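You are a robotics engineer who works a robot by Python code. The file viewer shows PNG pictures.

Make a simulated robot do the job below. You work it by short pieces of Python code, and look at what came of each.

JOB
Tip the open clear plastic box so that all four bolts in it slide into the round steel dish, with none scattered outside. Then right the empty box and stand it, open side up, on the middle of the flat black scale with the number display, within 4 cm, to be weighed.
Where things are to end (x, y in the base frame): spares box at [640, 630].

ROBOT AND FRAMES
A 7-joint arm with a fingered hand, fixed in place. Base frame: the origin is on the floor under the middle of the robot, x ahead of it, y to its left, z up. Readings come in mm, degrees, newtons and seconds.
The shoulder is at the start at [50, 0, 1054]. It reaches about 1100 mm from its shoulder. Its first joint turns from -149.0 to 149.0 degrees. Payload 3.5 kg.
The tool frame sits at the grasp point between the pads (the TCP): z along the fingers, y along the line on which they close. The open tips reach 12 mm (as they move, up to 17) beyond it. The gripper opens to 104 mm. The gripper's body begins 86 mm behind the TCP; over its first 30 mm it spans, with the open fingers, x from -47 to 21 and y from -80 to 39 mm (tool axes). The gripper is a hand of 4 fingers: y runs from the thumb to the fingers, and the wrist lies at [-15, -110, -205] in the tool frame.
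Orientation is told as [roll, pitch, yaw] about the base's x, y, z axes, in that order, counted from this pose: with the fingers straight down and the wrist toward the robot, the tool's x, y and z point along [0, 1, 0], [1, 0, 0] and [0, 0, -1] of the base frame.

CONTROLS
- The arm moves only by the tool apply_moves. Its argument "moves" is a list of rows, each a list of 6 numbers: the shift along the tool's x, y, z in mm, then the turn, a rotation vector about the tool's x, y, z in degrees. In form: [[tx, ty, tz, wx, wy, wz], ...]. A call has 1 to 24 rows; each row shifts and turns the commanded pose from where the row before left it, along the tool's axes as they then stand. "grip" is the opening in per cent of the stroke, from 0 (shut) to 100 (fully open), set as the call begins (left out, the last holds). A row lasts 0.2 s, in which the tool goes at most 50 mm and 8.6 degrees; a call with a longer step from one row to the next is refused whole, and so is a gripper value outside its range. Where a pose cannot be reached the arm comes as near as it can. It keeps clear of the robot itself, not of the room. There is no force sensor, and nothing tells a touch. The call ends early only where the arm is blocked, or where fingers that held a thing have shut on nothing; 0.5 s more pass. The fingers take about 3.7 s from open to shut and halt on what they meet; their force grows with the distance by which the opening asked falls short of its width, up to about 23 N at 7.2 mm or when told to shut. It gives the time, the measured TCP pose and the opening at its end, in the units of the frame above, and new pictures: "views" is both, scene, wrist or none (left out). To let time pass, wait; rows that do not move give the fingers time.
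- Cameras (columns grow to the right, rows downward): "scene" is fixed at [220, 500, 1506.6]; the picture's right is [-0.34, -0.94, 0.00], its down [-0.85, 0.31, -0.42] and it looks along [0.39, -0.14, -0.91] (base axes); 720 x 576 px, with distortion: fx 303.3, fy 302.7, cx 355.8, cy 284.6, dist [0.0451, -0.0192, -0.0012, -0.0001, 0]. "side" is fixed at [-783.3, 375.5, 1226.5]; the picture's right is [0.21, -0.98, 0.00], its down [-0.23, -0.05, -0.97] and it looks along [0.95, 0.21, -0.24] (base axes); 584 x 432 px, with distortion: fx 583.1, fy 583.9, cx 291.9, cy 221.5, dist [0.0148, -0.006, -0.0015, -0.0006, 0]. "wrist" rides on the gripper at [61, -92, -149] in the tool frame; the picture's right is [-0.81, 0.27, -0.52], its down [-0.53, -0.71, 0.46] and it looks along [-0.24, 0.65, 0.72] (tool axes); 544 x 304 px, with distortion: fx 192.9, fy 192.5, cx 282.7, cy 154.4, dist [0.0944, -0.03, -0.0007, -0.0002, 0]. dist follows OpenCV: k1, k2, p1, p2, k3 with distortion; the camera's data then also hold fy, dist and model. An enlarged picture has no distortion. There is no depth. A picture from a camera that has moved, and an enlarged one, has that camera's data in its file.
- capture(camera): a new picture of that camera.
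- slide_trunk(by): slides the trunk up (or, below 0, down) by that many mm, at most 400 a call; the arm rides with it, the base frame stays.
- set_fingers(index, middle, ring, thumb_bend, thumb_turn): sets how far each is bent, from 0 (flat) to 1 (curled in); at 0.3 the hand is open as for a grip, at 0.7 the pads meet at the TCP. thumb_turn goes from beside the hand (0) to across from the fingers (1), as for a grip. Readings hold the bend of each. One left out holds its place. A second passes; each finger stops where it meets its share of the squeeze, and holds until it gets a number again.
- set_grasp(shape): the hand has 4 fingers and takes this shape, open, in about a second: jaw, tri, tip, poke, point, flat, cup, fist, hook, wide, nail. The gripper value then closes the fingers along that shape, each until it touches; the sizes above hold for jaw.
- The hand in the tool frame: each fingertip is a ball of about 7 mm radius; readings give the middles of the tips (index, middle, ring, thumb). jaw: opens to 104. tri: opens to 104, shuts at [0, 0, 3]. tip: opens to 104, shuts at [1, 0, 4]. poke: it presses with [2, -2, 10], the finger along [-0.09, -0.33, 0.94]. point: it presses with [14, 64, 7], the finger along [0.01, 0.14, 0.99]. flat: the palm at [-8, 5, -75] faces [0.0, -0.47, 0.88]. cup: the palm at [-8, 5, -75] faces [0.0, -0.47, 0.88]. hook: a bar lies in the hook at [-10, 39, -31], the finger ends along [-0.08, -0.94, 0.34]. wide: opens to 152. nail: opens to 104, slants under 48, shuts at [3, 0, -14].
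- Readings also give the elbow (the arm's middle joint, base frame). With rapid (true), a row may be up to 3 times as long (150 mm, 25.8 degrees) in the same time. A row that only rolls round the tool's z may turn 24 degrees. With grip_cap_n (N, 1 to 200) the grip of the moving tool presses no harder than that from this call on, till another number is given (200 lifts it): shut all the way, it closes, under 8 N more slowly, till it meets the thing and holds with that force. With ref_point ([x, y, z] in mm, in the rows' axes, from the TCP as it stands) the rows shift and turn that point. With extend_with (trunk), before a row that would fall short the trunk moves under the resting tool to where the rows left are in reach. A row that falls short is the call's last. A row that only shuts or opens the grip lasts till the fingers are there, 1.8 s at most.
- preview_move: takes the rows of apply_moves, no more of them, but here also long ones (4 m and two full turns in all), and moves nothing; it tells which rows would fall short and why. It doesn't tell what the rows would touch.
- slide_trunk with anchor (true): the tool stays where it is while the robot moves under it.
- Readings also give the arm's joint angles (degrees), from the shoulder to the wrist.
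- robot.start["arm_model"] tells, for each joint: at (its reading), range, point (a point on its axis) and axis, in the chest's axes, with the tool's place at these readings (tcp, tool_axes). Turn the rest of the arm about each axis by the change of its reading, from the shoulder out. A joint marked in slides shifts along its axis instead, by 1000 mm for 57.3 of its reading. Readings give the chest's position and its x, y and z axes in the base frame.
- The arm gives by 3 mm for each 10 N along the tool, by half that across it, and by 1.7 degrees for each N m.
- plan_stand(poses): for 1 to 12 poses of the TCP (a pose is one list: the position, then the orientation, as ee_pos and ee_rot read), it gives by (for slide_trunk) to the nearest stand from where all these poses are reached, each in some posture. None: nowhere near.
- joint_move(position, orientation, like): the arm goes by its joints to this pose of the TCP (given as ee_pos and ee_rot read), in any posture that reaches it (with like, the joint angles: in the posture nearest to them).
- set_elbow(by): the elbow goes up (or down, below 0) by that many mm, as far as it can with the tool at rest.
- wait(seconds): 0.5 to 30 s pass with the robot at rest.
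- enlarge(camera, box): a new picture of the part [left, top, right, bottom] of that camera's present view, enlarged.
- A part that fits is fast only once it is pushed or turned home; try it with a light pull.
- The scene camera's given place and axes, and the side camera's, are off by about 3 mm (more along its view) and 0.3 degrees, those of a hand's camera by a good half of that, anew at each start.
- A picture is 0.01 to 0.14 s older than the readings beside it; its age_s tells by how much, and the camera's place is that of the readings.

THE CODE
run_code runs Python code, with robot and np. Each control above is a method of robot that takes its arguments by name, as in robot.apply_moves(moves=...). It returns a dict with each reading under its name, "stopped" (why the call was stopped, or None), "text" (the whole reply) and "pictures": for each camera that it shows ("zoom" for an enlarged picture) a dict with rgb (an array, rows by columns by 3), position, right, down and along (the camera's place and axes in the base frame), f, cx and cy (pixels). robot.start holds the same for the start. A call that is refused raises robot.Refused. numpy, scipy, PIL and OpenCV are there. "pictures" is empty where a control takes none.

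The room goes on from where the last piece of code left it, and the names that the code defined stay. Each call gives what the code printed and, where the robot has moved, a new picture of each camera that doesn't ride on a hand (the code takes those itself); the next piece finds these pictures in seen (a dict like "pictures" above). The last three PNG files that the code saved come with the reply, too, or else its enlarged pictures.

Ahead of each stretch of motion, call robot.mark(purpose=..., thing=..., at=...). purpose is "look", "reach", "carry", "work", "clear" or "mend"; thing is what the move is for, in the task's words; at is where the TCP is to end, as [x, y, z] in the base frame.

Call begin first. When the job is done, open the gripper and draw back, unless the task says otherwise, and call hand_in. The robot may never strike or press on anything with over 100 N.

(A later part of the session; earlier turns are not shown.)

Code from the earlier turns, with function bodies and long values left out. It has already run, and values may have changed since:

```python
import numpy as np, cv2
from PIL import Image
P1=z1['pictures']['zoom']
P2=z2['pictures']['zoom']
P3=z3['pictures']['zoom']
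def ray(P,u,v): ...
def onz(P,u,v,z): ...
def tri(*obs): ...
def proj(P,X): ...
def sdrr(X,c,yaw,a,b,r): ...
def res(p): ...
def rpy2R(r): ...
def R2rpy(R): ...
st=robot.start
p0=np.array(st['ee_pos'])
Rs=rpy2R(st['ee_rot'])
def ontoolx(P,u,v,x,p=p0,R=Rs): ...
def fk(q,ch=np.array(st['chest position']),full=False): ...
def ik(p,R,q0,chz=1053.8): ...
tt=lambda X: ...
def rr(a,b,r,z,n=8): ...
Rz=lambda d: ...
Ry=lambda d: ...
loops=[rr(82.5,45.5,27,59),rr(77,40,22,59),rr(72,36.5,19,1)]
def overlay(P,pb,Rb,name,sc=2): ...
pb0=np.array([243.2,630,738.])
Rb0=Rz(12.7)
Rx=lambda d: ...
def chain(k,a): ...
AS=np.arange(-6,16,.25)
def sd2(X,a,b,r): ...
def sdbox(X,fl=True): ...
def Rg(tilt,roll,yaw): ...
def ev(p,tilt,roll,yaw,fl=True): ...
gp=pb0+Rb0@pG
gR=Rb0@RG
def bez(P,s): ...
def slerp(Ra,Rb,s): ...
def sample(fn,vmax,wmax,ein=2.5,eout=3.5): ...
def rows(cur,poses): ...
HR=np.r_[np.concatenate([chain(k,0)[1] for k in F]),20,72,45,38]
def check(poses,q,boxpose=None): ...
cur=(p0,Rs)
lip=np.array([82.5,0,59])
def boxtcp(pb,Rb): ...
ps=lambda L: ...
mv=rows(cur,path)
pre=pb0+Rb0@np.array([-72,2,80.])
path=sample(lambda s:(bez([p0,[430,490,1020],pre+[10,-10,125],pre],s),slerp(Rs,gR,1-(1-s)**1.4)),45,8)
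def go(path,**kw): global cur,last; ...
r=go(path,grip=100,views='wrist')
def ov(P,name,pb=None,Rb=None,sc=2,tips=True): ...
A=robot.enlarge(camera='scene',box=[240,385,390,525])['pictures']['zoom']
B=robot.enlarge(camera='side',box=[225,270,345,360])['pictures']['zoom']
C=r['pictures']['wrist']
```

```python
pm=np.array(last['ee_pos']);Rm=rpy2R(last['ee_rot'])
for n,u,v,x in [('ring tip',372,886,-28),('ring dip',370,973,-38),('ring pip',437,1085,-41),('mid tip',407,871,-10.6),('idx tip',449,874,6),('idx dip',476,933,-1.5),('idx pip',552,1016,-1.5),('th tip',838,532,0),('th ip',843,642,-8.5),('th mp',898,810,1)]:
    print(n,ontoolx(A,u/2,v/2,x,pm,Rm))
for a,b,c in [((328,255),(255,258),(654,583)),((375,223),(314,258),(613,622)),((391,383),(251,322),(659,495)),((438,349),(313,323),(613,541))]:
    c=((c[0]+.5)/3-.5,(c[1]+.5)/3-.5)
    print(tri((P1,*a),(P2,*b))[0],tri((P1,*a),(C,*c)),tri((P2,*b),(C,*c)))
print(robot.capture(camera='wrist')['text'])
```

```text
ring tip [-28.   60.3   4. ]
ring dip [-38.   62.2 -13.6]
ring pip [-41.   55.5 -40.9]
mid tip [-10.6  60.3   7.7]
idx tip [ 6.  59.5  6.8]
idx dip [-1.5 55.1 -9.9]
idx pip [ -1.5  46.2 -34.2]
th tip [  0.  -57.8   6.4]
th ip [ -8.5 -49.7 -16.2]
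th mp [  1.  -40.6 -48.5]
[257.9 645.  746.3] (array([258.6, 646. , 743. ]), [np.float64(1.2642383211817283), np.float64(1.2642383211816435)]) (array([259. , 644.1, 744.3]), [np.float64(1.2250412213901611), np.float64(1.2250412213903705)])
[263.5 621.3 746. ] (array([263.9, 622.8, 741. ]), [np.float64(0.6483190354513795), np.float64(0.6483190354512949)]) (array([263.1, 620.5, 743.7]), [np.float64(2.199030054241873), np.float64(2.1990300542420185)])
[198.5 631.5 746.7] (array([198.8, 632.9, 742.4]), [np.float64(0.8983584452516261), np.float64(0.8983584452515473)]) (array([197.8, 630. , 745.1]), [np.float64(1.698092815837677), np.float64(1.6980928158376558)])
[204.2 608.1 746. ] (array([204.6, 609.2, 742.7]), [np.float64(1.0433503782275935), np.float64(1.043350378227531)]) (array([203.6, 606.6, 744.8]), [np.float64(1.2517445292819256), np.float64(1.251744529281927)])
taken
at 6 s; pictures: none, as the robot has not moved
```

```python
F={'i':np.array([[9,24,-73],[7.5,44.8,-38],[6.5,53.7,-13.5],[5.9,58.1,3.5]]),
   'm':np.array([[-13,24,-74],[-12,58,-43],[-11,63,-14.5],[-10.6,58.9,3.8]]),
   'r':np.array([[-35,21,-75],[-32,54,-45],[-29.5,60.8,-17.5],[-28,58.9,-.3]]),
   't':np.array([[1,-28,-95],[1,-42,-52],[0,-51,-20],[0,-59,2.5]])}
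CH={k:[chain(k,a) for a in AS] for k in F}
pb1=pb0+Rb0@np.array([-3.5,-1.5,-1.5])
ev([-50,-1,28],19,10,2)
ev([-48,-1,28],19,10,2)
ev([-48,-1,27],19,6,2)
ev([-48,0,25],19,3,1)
ev([-45,-1,27],19,6,2)
```

```text
--- [-50.  -1.  28.] 19 10 2 cam [-201.6 -107.6   34.8] wrist [-229.  -113.   126.8]
i clear 8.4 a 5.25 seg 2.47 contact [-57.2  37.   15.8] n -0.19 0.98 -0.07 tip [-49.8  45.2  12.4] table 5.4
m clear 13.7 a 7.25 seg 3.00 contact [-44.4  37.8  28.8] n 0.00 1.00 -0.06 tip [-44.4  44.8  28.4] table 21.4
r clear 10.4 a 8.0 seg 2.40 contact [-50.9  45.3  54.2] n 0.00 0.73 -0.69 tip [-41.7  47.   45.8] table 38.8
t clear 3.4 a 4.0 seg 2.07 contact [-59.7 -38.1  41.6] n -0.25 -0.97 -0.07 tip [-40.9 -50.6  34.8] table 27.3
--- [-48.  -1.  28.] 19 10 2 cam [-199.6 -107.6   34.8] wrist [-227.  -113.   126.8]
i clear 7.7 a 5.0 seg 2.33 contact [-57.5  37.   16.5] n -0.20 0.98 -0.07 tip [-47.9  45.7  12.4] table 5.4
m clear 13.7 a 7.25 seg 3.00 contact [-42.4  37.8  28.8] n 0.00 1.00 -0.06 tip [-42.4  44.8  28.4] table 21.4
r clear 9.8 a 8.0 seg 2.40 contact [-48.9  45.3  54.2] n 0.00 0.73 -0.69 tip [-39.7  47.   45.8] table 38.8
t clear 2.7 a 3.5 seg 2.00 contact [-59.4 -38.4  42.3] n -0.24 -0.97 -0.07 tip [-39.  -51.6  35. ] table 27.5
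--- [-48.  -1.  27.] 19 6 2 cam [-202.  -104.3   27.2] wrist [-229.4 -115.2  118.7]
i clear 7.9 a 5.5 seg 2.33 contact [-56.6  37.1  18.5] n -0.15 0.99 -0.07 tip [-46.6  45.7  14.5] table 7.5
m clear 13.4 a 7.0 seg 3.00 contact [-41.5  38.1  30.8] n 0.00 1.00 -0.06 tip [-41.5  45.1  30.4] table 23.4
r clear 8.0 a 6.0 seg 2.60 contact [-45.7  45.3  54.1] n 0.00 0.84 -0.55 tip [-39.5  49.4  47.7] table 40.7
t clear 5.8 a 4.25 seg 2.00 contact [-60.  -37.9  38.1] n -0.27 -0.96 -0.07 tip [-40.  -50.6  30.4] table 22.9
--- [-48.   0.  25.] 19 3 1 cam [-205.5  -97.8   20.5] wrist [-233.1 -112.3  111.3]
i clear 8.9 a 6.5 seg 2.27 contact [-55.9  37.2  19.1] n -0.12 0.99 -0.07 tip [-44.5  45.2  14.8] table 7.8
m clear 13.7 a 7.25 seg 3.00 contact [-39.8  38.1  31.1] n 0.00 1.00 -0.06 tip [-39.8  45.1  30.6] table 23.6
r clear 7.4 a 5.5 seg 2.67 contact [-43.1  45.4  54.1] n 0.00 0.86 -0.52 tip [-38.   49.9  48.1] table 41.1
t clear 5.7 a 4.0 seg 2.07 contact [-60.  -37.6  33.4] n -0.29 -0.96 -0.07 tip [-41.8 -50.5  26. ] table 18.5
--- [-45.  -1.  27.] 19 6 2 cam [-199.  -104.3   27.2] wrist [-226.4 -115.2  118.7]
i clear 6.6 a 5.0 seg 2.13 contact [-57.   37.4  19.6] n -0.17 0.99 -0.07 tip [-43.9  46.6  14.5] table 7.5
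m clear 11.8 a 7.0 seg 3.00 contact [-38.5  38.1  30.8] n 0.00 1.00 -0.06 tip [-38.5  45.1  30.4] table 23.4
r clear 7.1 a 6.0 seg 2.60 contact [-42.7  45.3  54.1] n 0.00 0.84 -0.55 tip [-36.5  49.4  47.7] table 40.7
t clear 4.9 a 3.75 seg 1.93 contact [-59.4 -38.1  38.8] n -0.25 -0.97 -0.07 tip [-37.1 -51.6  30.5] table 23.0
at 6 s; pictures: none, as the robot has not moved
```

```python
HX=np.vstack([chain(k,0)[0] for k in F]+[[[61,-92,-149],[-15,-110,-205],[-12,-55,-130],[-12,-10,-100]]])
pG=np.array([-48,-1.5,26.5]);RG=Rg(19,7.5,2)
gp=pb1+Rb0@pG;gR=Rb0@RG
c0=cur
path=sample(lambda s:(bez([c0[0],pb1+Rb0@[-69,0,55],pb1+Rb0@[-66,-1.5,30],gp],s),slerp(c0[1],gR,s)),12,4,2,3)
check(path,last['joint angles'],(pb1,Rb0))
mn=min((sdbox((HX@R.T+p-pb1)@Rb0)-HR).min() for p,R in path)
pv=robot.preview_move(moves=rows(cur,path))['text'];print(mn,pv)
if mn>3.5 and pv.startswith('every'):
    robot.mark(purpose='reach',thing='clear plastic box',at=[float(x) for x in gp])
    r=go(path,views='wrist')
    A=robot.enlarge(camera='scene',box=[240,385,390,525])['pictures']['zoom']
    B=robot.enlarge(camera='side',box=[225,280,385,400])['pictures']['zoom']
    C=r['pictures']['wrist']
    ov(A,'a.png',pb0,Rb0);ov(B,'b.png',pb0,Rb0);ov(C,'c.png',pb1,Rb0,sc=3)
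```

```text
[172.6 615.6 814.3] [-70.7   9.3 107.9] [-93.4  73.1   2.5   2.5 -77.4 -37.3   4.6] 0.0 low 791 box 10.2
[173.  614.6 805.2] [-70.8   9.1 107.8] [-93.3  72.    2.6   2.6 -79.1 -37.    6.9] 0.0 low 782 box 9.0
[174.  613.7 794.5] [-70.8   8.7 107.7] [-93.2  70.7   2.6   2.6 -81.2 -36.8   9.6] 0.0 low 772 box 6.3
[176.  613.2 783.9] [-70.8   8.3 107.6] [-93.   69.4   2.7   2.7 -83.3 -36.4  12.2] 0.0 low 762 box 3.6
[179.9 613.3 773.9] [-70.8   7.9 107.4] [-92.6  68.2   2.8   2.8 -85.5 -36.   14.9] 0.0 low 752 box 4.0
[186.  614.2 766.5] [-70.8   7.5 107.3] [-91.8  67.4   2.9   2.9 -87.3 -35.3  17. ] 0.0 low 745 box 6.0
[191.2 615.2 763.6] [-70.8   7.2 107.2] [-91.2  67.1   3.    3.  -88.3 -34.8  18. ] 0.0 low 743 box 6.2
[193.6 615.8 763. ] [-70.8   7.1 107.2] [-90.9  67.    3.    3.  -88.6 -34.5  18.3] 0.0 low 742 box 5.8
3.627271868731741 would fall short: row 6, 7 (row 6: the arm would meet the robot's body; short by 8.0 mm and 0.0 degrees; the last pose is in reach with the trunk moved by -50.0 mm; with extend_with the robot looks for a place from which the rows are in reach)
fingertips at the last pose, as now bent (base frame): [[180.0, 670.0, 748.0], [185.0, 675.0, 763.0], [186.0, 677.0, 781.0], [215.0, 560.0, 769.0]]
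at 6 s; pictures: scene, side
```

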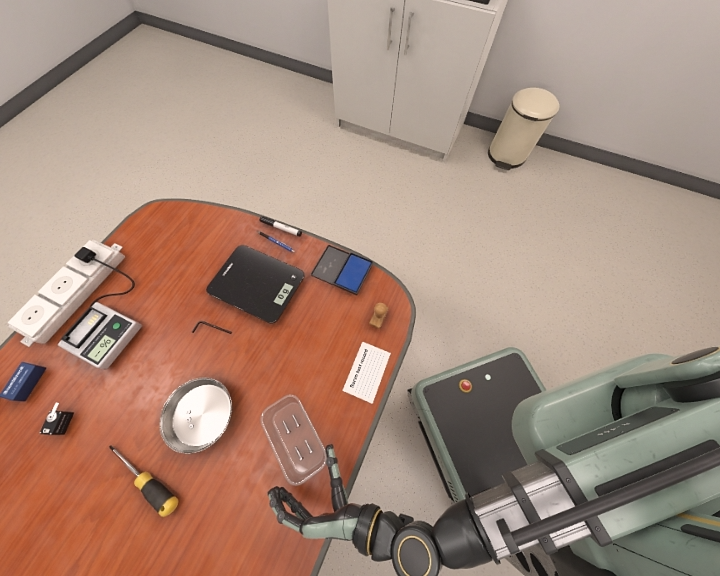

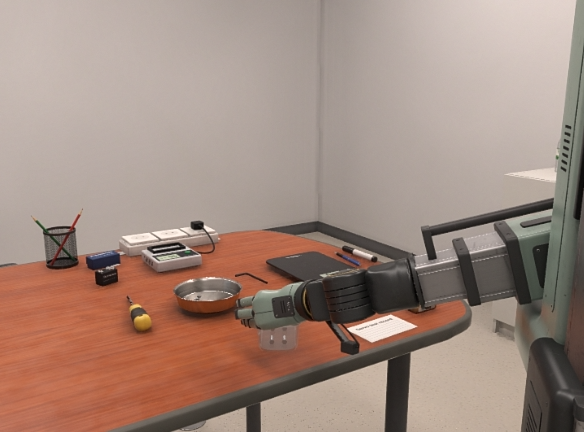

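```python
for dz in (15,20,22,25,28,30,35):
    print(dz,(sdbox((HX@Rm.T+pm-[0,0,dz]-pb1)@Rb0)-HR).min())
for dz in (8,12,22):
    print(robot.preview_move(moves=rows(cur,[(p+[0,0,dz],R) for p,R in path[3:]]))['text'])
    print((gp+[0,0,dz]+np.array(last['fingertips'])@gR.T))
```

```text
15 8.890633651383762
20 7.231417638847715
22 5.76466129578929
25 3.770182012431727
28 2.1497408231576047
30 1.3669743975024389
35 0.7512255598972448
every row is in reach
fingertips at the last pose, as now bent (base frame): [[180.0, 670.0, 756.0], [185.0, 675.0, 771.0], [186.0, 678.0, 789.0], [214.0, 560.0, 777.0]]
[[178.2 670.5 757.2]
 [182.8 674.7 772.4]
 [183.9 677.4 790.1]
 [213.2 560.4 777.7]]
every row is in reach
fingertips at the last pose, as now bent (base frame): [[180.0, 670.0, 760.0], [185.0, 675.0, 775.0], [186.0, 678.0, 793.0], [214.0, 560.0, 780.0]]
[[178.2 670.5 761.2]
 [182.8 674.7 776.4]
 [183.9 677.4 794.1]
 [213.2 560.4 781.7]]
every row is in reach
fingertips at the last pose, as now bent (base frame): [[180.0, 670.0, 770.0], [185.0, 675.0, 785.0], [186.0, 678.0, 803.0], [214.0, 560.0, 790.0]]
[[178.2 670.5 771.2]
 [182.8 674.7 786.4]
 [183.9 677.4 804.1]
 [213.2 560.4 791.7]]
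at 6 s; pictures: scene, side
```

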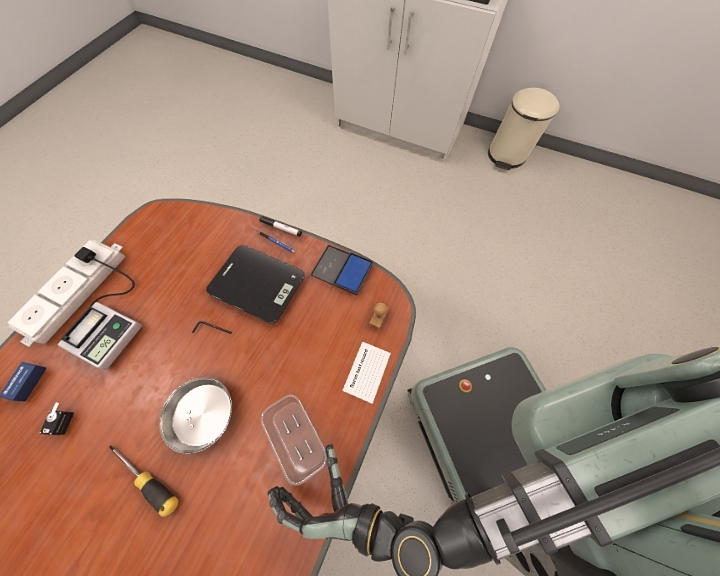

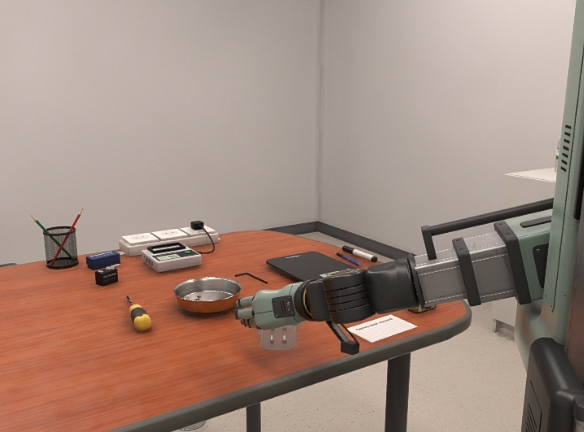

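```python
robot.mark(purpose='reach',thing='clear plastic box',at=[float(x) for x in gp])
last=robot.slide_trunk(by=-22);print(last['text'])
def meas(): return np.array(last['ee_pos']),rpy2R(last['ee_rot'])
cur=meas();c0=cur
path=sample(lambda s:(bez([c0[0],pb1+Rb0@[-68,-4,52],pb1+Rb0@[-66,-3,29],gp],s),slerp(c0[1],gR,s)),10,4,2,3)
check(path,last['joint angles'],(pb1,Rb0))
print(robot.preview_move(moves=rows(cur,path))['text'])
print(gp+np.array(last['fingertips'])@gR.T)
```

```text
clock: 6.6
ee_pos: [175.4, 615.5, 795.8]
ee_rot: [-70.7, 9.6, 108.0]
grip_width: 103.6
shape: jaw
bend: [0.3, 0.3, 0.3, 0.3, 0.97]
fingertips: [[5.9, 58.1, 3.5], [-10.6, 58.9, 3.8], [-28.0, 58.9, -0.3], [-0.2, -59.0, 2.5]]
joint angles: [-93.0, 73.5, 2.5, 2.5, -76.6, -36.9, 3.5]
elbow: [34.3, 367.5, 926.7]
trunk travel left (down, up): [-517.0, 193.0]
chest position: [-0.7, 0.8, 1034.5]
chest axes: [[1.0, 0.0, 0.0011], [0.0, 1.0, -0.0012], [-0.0011, 0.0012, 1.0]]
[175.3 613.8 793.3] [-70.7   9.4 107.9] [-93.1  70.7   2.7   2.7 -80.5 -36.6   8.4] 0.0 low 770 box 5.8
[175.7 611.7 786.2] [-70.7   8.9 107.8] [-93.   69.7   2.7   2.7 -82.3 -36.4  10.8] 0.0 low 764 box 5.2
[177.7 611.1 777.8] [-70.8   8.4 107.6] [-92.8  68.7   2.7   2.7 -84.3 -36.2  13.4] 0.0 low 756 box 5.5
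[181.7 612.  770.2] [-70.8   7.9 107.4] [-92.4  67.8   2.8   2.8 -86.2 -35.7  15.7] 0.0 low 749 box 6.2
[187.3 613.7 765.1] [-70.8   7.4 107.3] [-91.7  67.2   2.9   2.9 -87.7 -35.2  17.4] 0.0 low 744 box 6.9
[191.7 615.1 763.4] [-70.8   7.2 107.2] [-91.1  67.    3.    3.  -88.4 -34.7  18.1] 0.0 low 742 box 6.3
[193.6 615.8 763. ] [-70.8   7.1 107.2] [-90.9  67.    3.    3.  -88.6 -34.5  18.3] 0.0 low 742 box 5.8
every row is in reach
fingertips at the last pose, as now bent (base frame): [[177.0, 670.0, 749.0], [183.0, 675.0, 764.0], [184.0, 677.0, 782.0], [212.0, 560.0, 769.0]]
[[178.2 670.5 749.2]
 [182.8 674.7 764.4]
 [183.9 677.4 782.1]
 [213.2 560.4 769.7]]
at 7 s; pictures: scene, side
```

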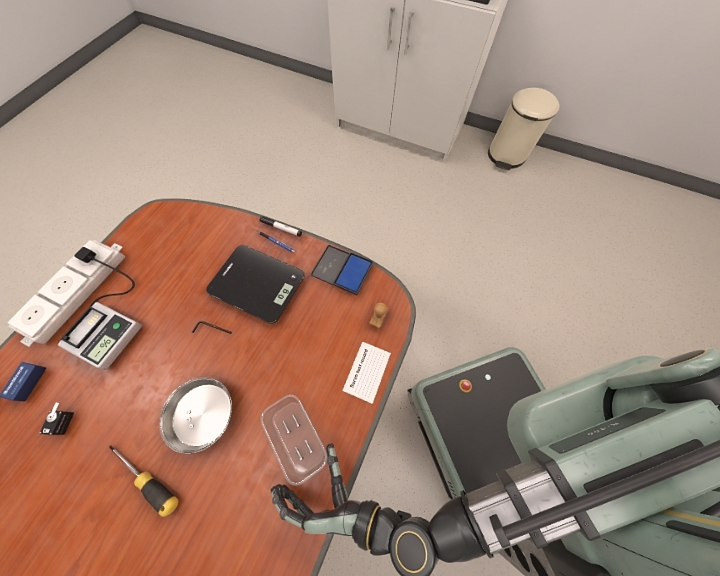

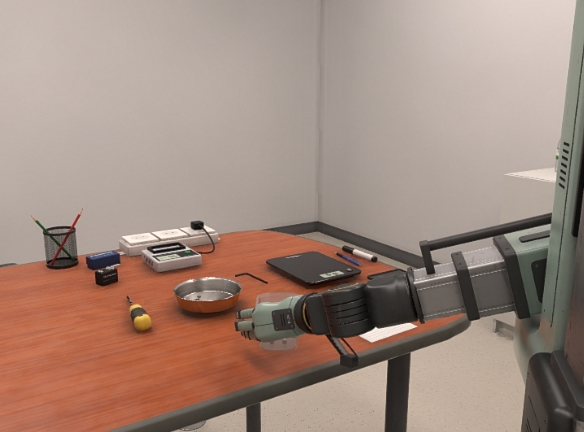

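```python
r=go(path,views='wrist')
A=robot.enlarge(camera='scene',box=[240,385,390,525])['pictures']['zoom']
B=robot.enlarge(camera='side',box=[225,280,385,400])['pictures']['zoom']
C=r['pictures']['wrist']
ov(A,'a.png',pb0,Rb0);ov(B,'b.png',pb0,Rb0);ov(C,'c.png',pb1,Rb0,sc=3)
```

```text
clock: 8.4
ee_pos: [193.0, 614.4, 762.5]
ee_rot: [-71.0, 7.0, 107.1]
grip_width: 103.6
shape: jaw
bend: [0.3, 0.3, 0.3, 0.3, 0.97]
fingertips: [[5.9, 58.1, 3.5], [-10.6, 58.9, 3.8], [-28.0, 58.9, -0.3], [-0.2, -59.0, 2.5]]
joint angles: [-90.9, 69.1, 2.8, 2.8, -85.9, -34.8, 15.0]
elbow: [45.1, 370.8, 893.4]
joints allow a turn about the tool's z of: [0.0, -160.0]
trunk travel left (down, up): [-517.0, 193.0]
chest position: [-0.7, 0.8, 1034.5]
chest axes: [[1.0, 0.0, 0.0011], [0.0, 1.0, -0.0012], [-0.0011, 0.0012, 1.0]]
cmd [193.6 615.8 763. ] [-70.8   7.1 107.2] None
at 8 s; pictures: scene, side, a.png, b.png, c.png
```

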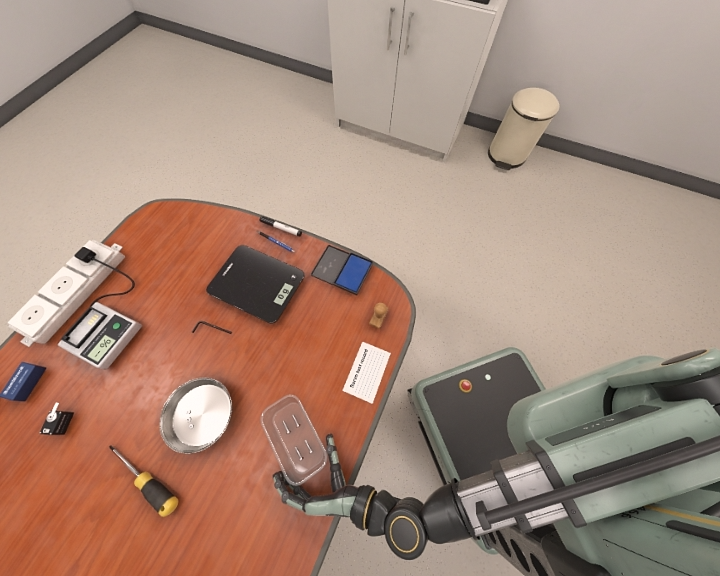

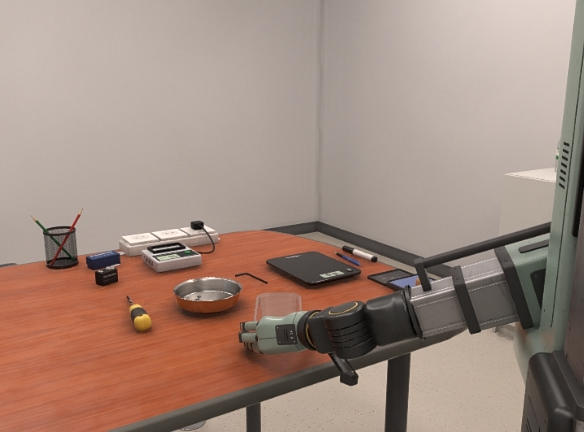

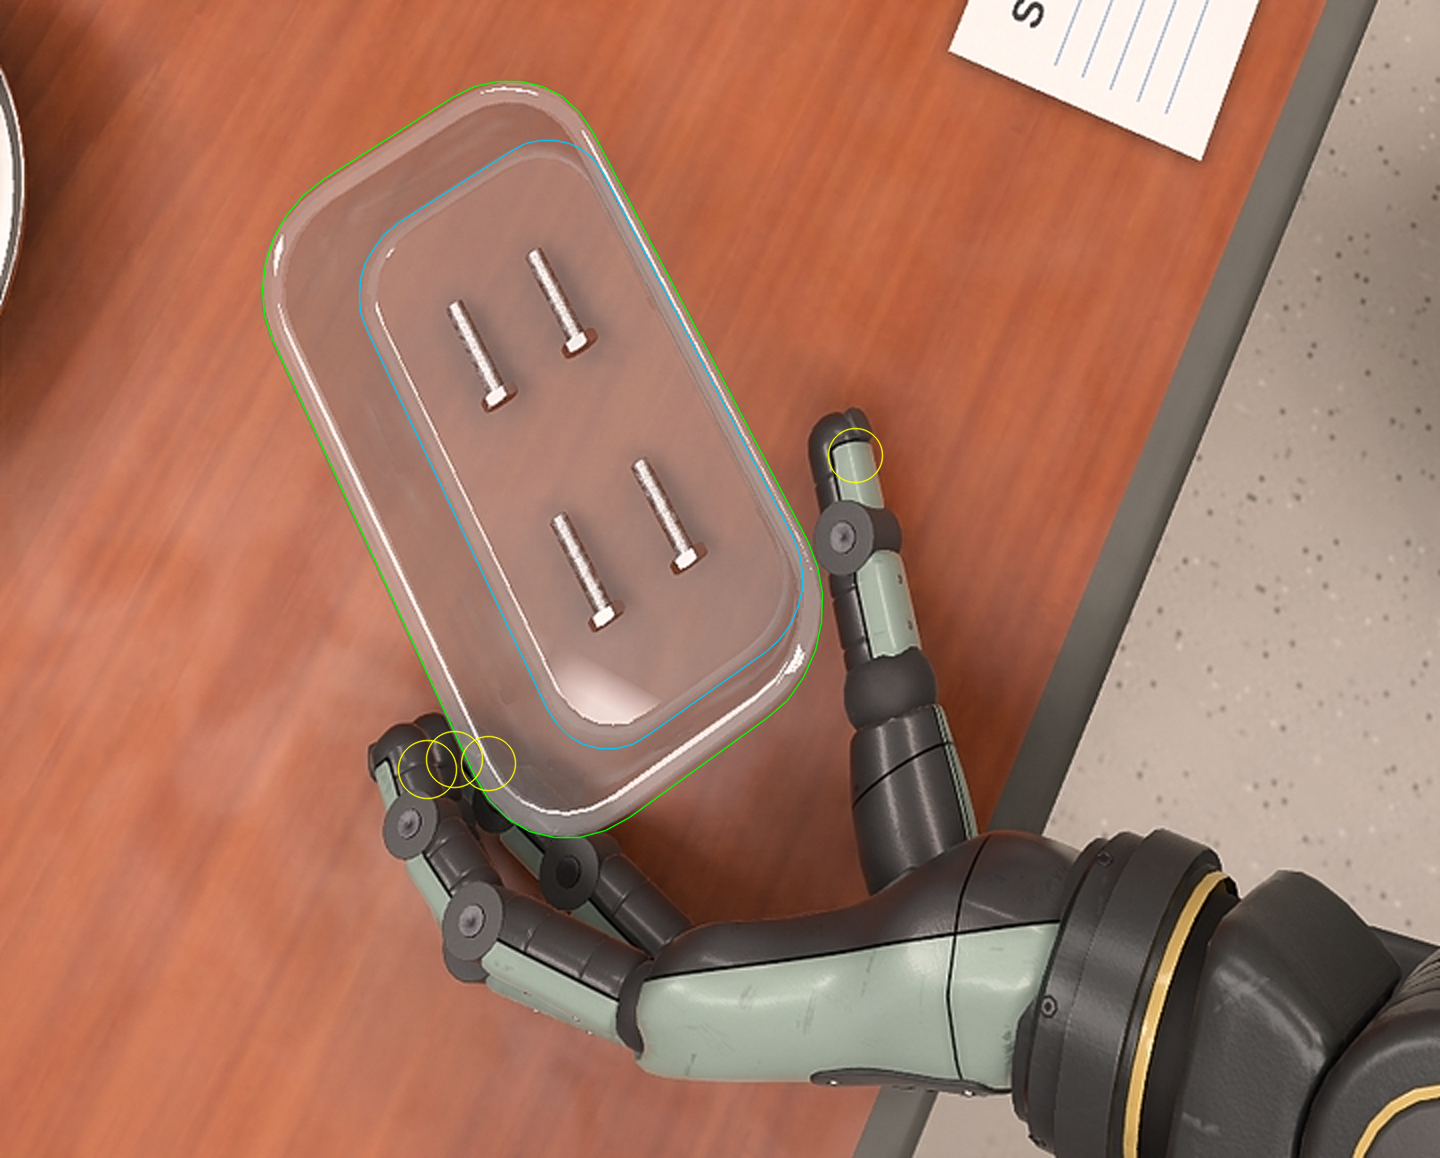

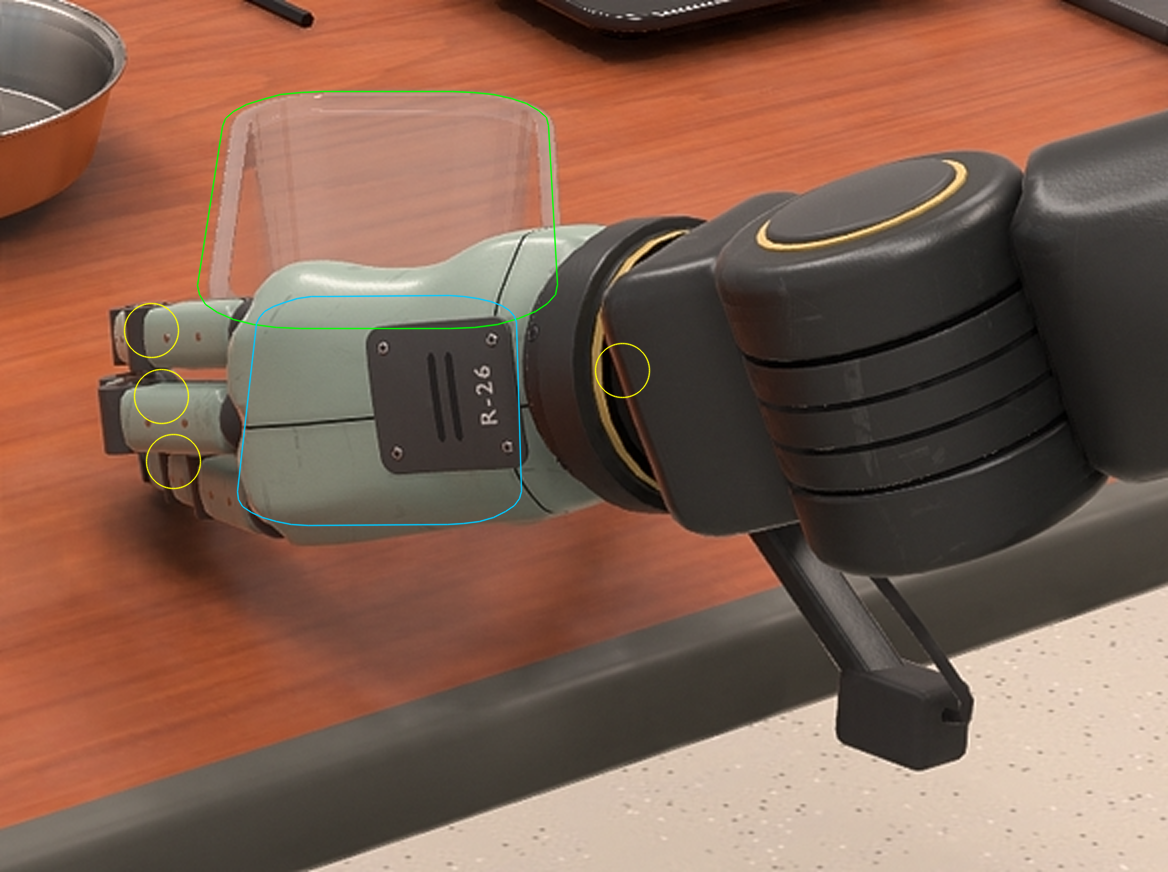

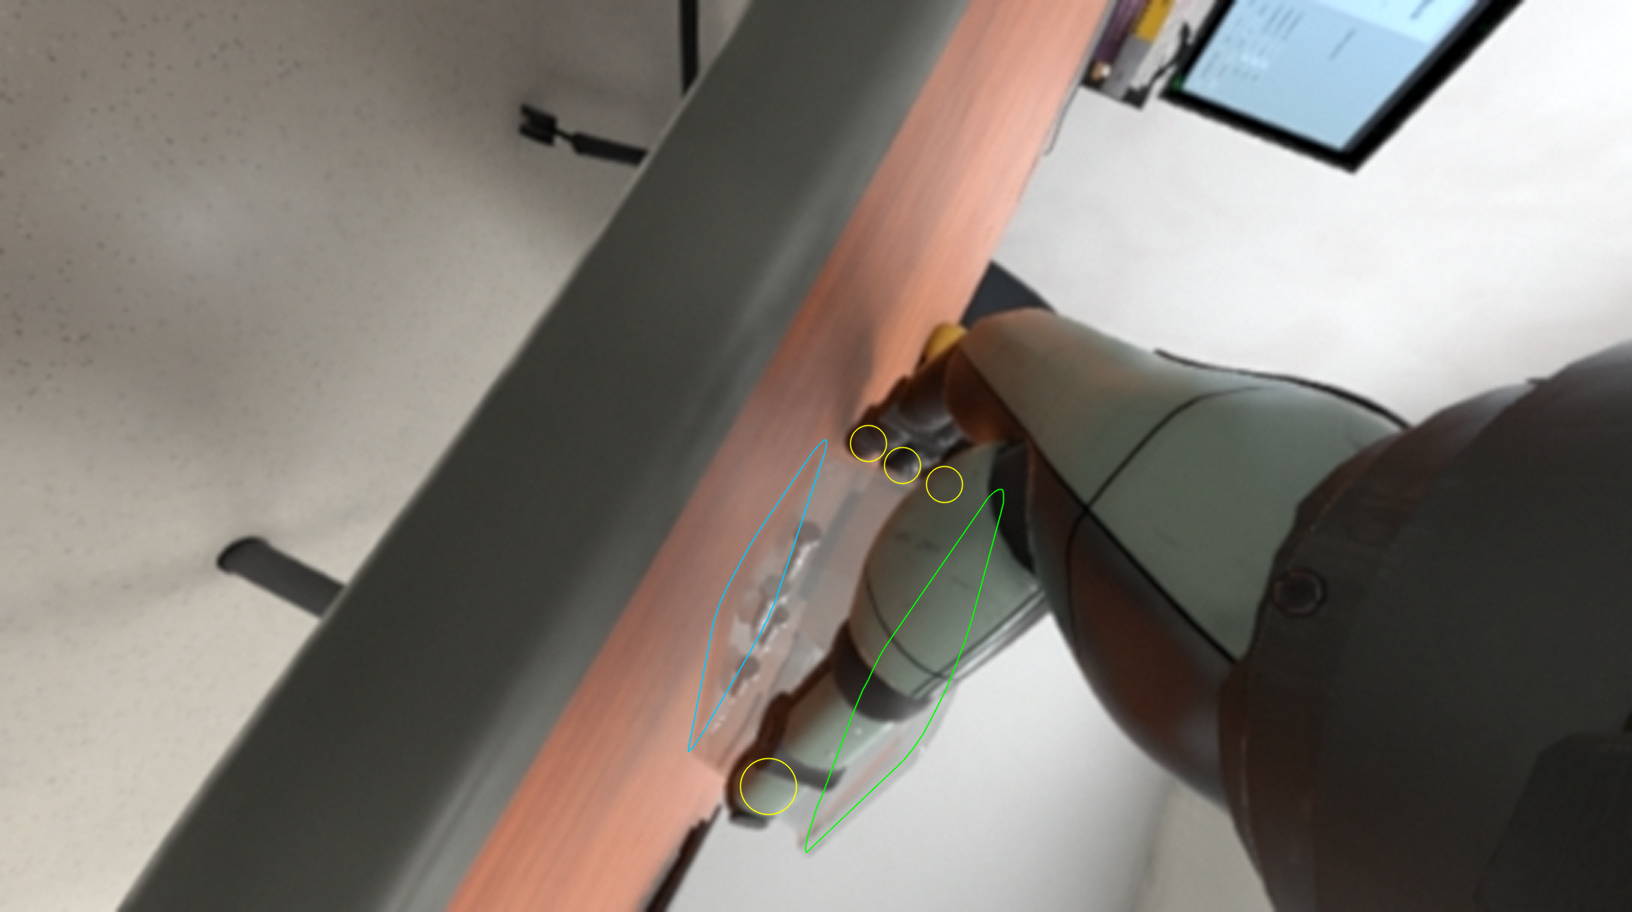

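```python
r=go([cur],grip=0,grip_cap_n=18,views='wrist')
A=robot.enlarge(camera='scene',box=[240,385,390,525])['pictures']['zoom']
B=robot.enlarge(camera='side',box=[225,280,385,400])['pictures']['zoom']
C=r['pictures']['wrist']
ov(A,'a.png',pb0,Rb0);ov(B,'b.png',pb0,Rb0);ov(C,'c.png',pb1,Rb0,sc=3)
```

```text
clock: 10.2
ee_pos: [193.1, 614.3, 762.6]
ee_rot: [-71.0, 7.0, 107.0]
grip_width: 70.2
shape: jaw
bend: [0.43, 0.43, 0.44, 0.43, 0.99]
fingertips: [[6.0, 42.1, 4.1], [-11.0, 42.2, 4.2], [-26.8, 41.8, 0.2], [0.7, -43.7, 2.5]]
joint angles: [-90.9, 69.1, 2.8, 2.8, -85.8, -34.8, 14.9]
elbow: [45.1, 370.8, 893.4]
joints allow a turn about the tool's z of: [0.0, -160.0]
trunk travel left (down, up): [-517.0, 193.0]
chest position: [-0.7, 0.8, 1034.5]
chest axes: [[1.0, 0.0, 0.0011], [0.0, 1.0, -0.0011], [-0.0011, 0.0011, 1.0]]
cmd [193.6 615.8 763. ] [-70.8   7.1 107.2] None
at 10 s; pictures: scene, side, a.png, b.png, c.png
```

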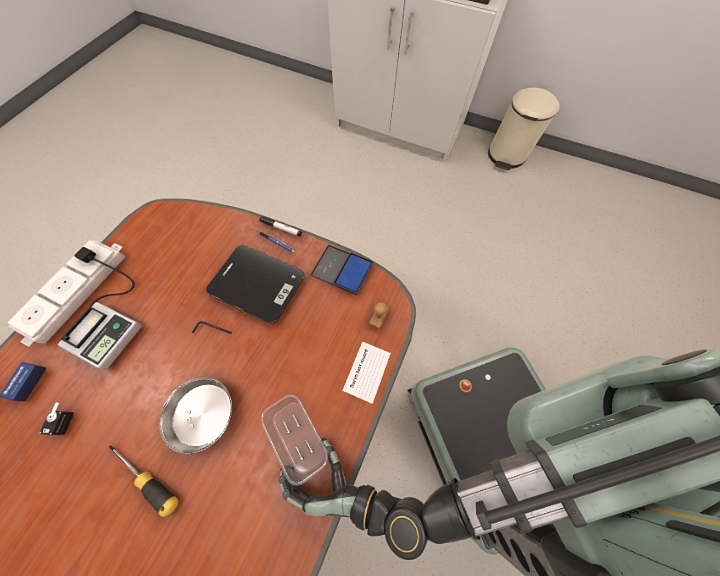

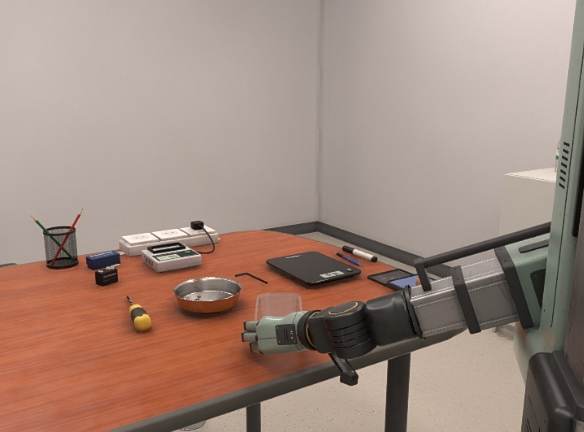

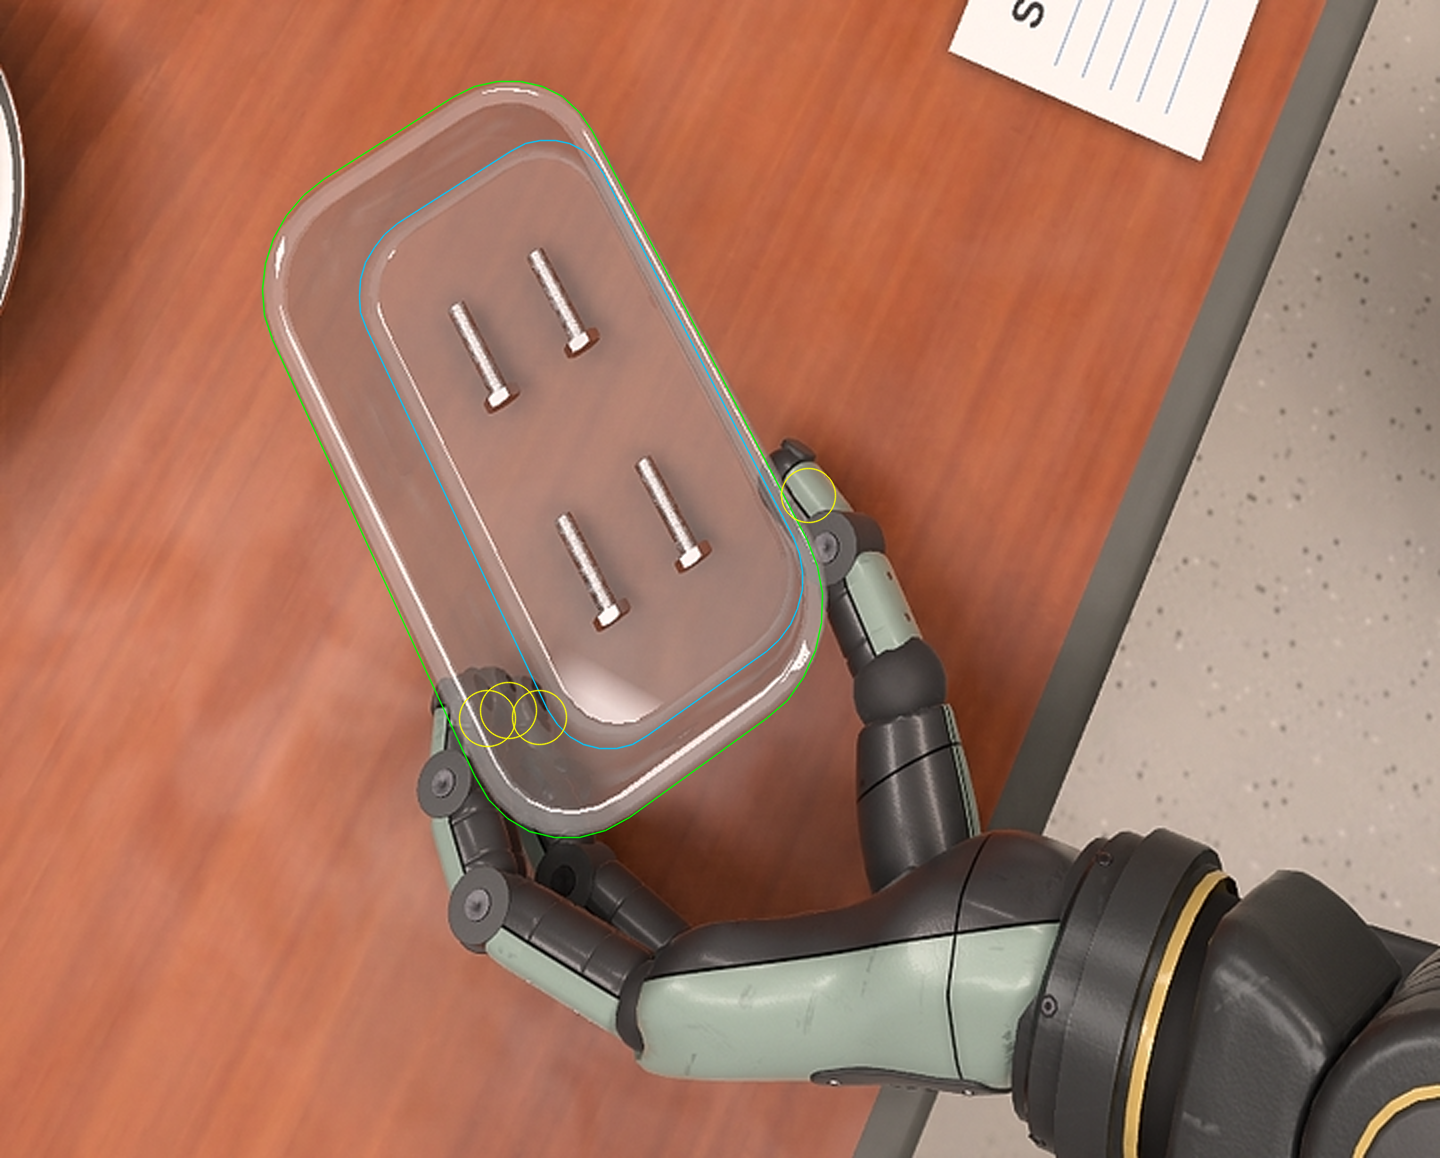

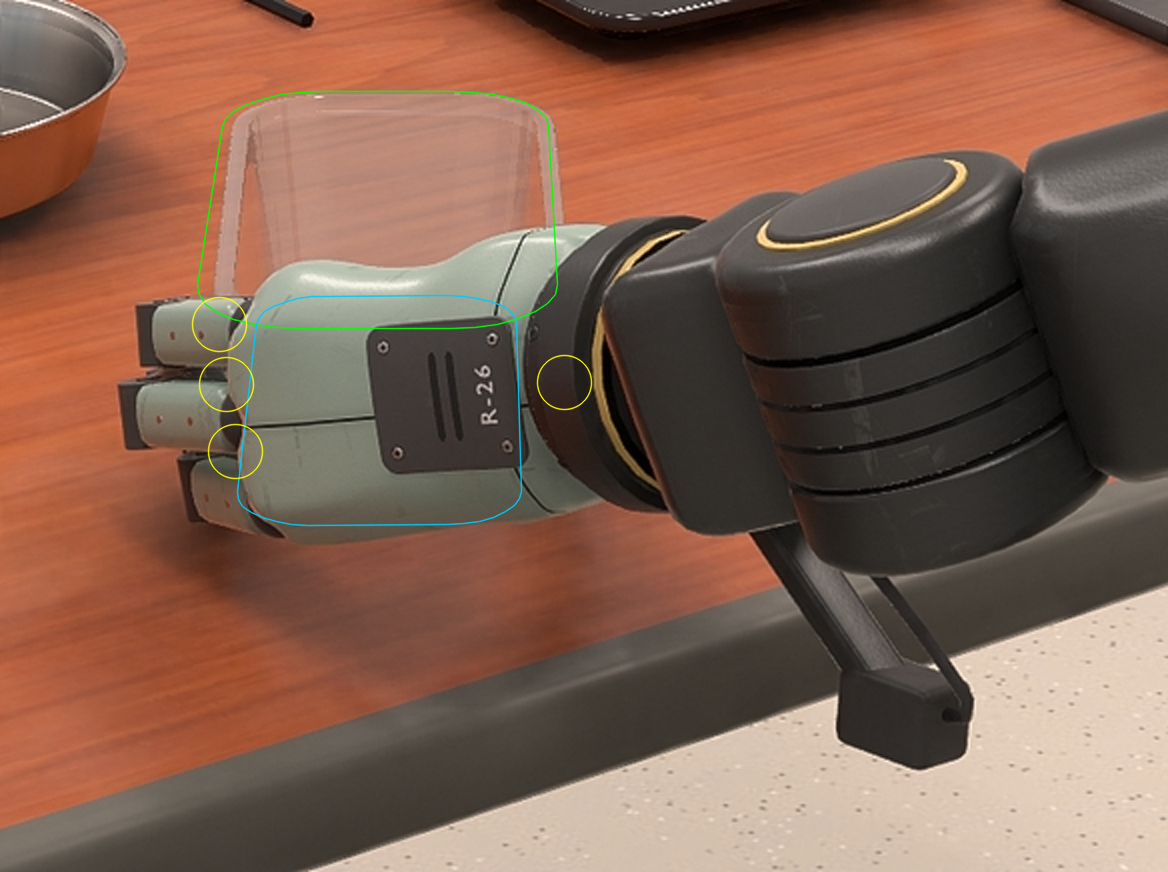

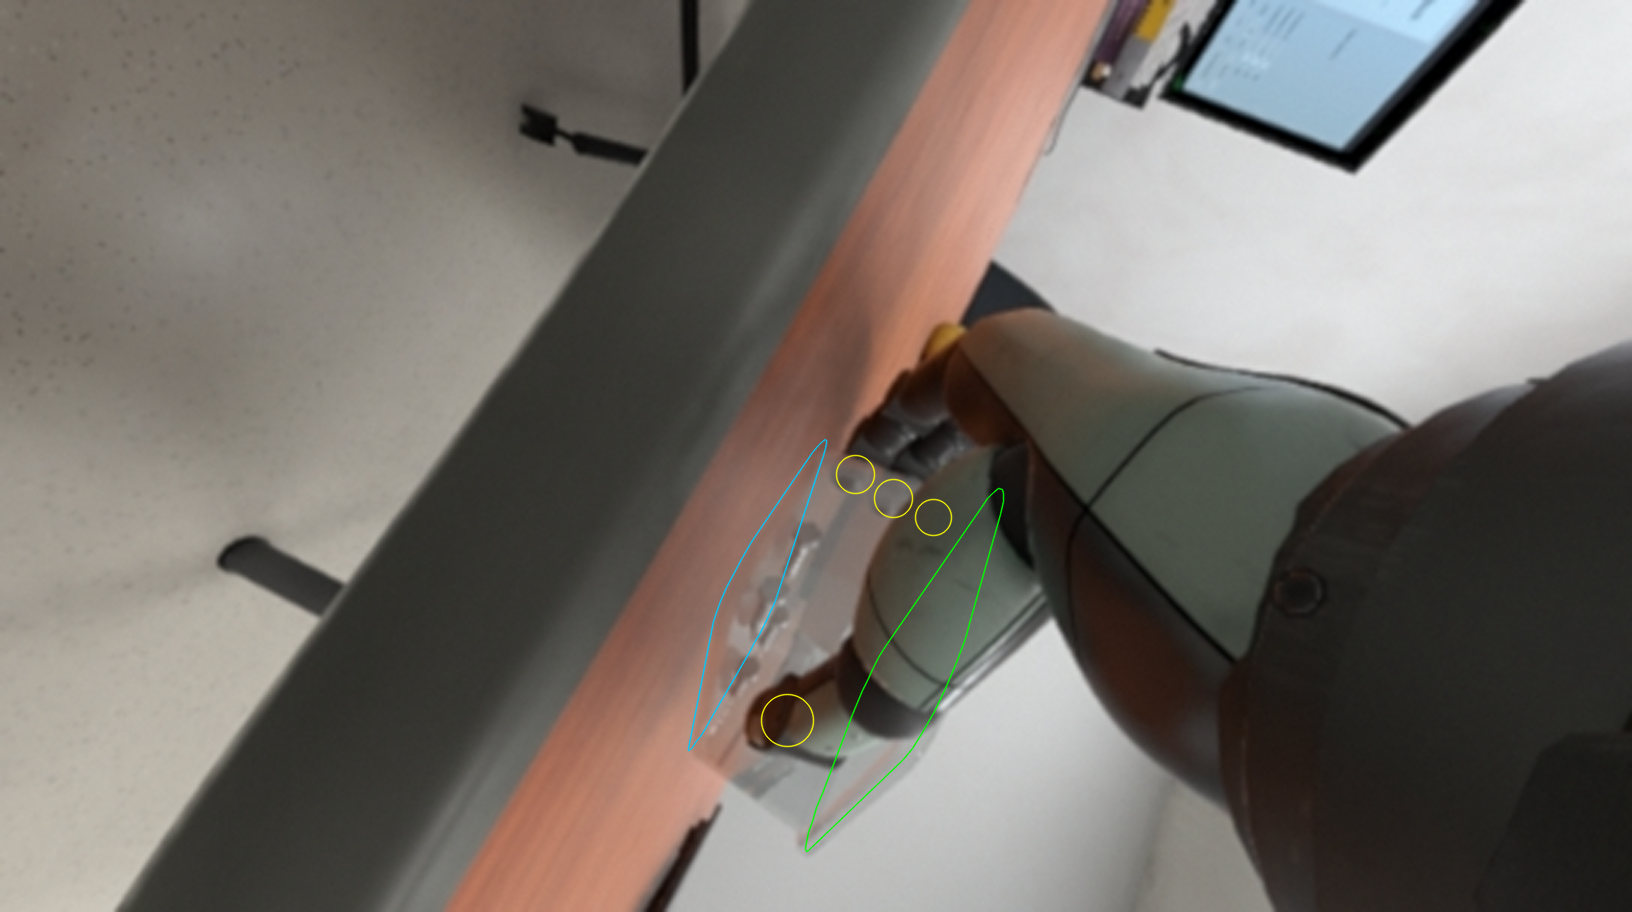

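```python
off=pb1-pb0
pbg=pb1+Rb0@[0,-1,0];Rbg=Rz(13.1)
pG=Rbg.T@(cur[0]-pbg);RG=Rbg.T@cur[1]
def tcpbox(p,R):
    Rb=R@RG.T;return p-Rb@pG,Rb
print('nut3',onz(P3,314,349,755))
c0=cur
tgt=c0[0]+np.array([8,15,60.])
path=sample(lambda s:(bez([c0[0],c0[0]+[1,0,35],tgt],s),c0[1]),14,4,3,2.5)
robot.mark(purpose='carry',thing='clear plastic box with the bolts, to the steel dish',at=[290.,803.,915.])
r=go(path,views='wrist')
pb,Rb=tcpbox(*cur)
A=robot.enlarge(camera='scene',box=[225,380,375,520])['pictures']['zoom']
B=robot.enlarge(camera='side',box=[205,240,345,345])['pictures']['zoom']
C=r['pictures']['wrist']
ov(A,'a.png',pb-off,Rb);ov(B,'b.png',pb-off,Rb);ov(C,'c.png',pb,Rb,sc=3)
```

```text
nut3 [342.9 842.5 755. ]
clock: 12.1
ee_pos: [201.1, 631.0, 823.1]
ee_rot: [-70.9, 7.0, 107.1]
grip_width: 68.0
shape: jaw
bend: [0.43, 0.43, 0.44, 0.45, 0.99]
fingertips: [[6.0, 42.1, 4.1], [-11.0, 42.2, 4.2], [-27.4, 41.9, 0.2], [0.7, -43.7, 2.5]]
joint angles: [-89.9, 76.5, 2.7, 2.7, -75.3, -35.0, 2.0]
elbow: [49.8, 379.8, 939.3]
joints allow a turn about the tool's z of: [40.0, -170.0]
trunk travel left (down, up): [-517.0, 193.0]
chest position: [-0.7, 0.9, 1034.5]
chest axes: [[1.0, 0.0, 0.001], [0.0, 1.0, -0.0012], [-0.001, 0.0012, 1.0]]
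cmd [201.6 630.8 823. ] [-70.8   7.1 107.2] None
at 12 s; pictures: scene, side, a.png, b.png, c.png
```

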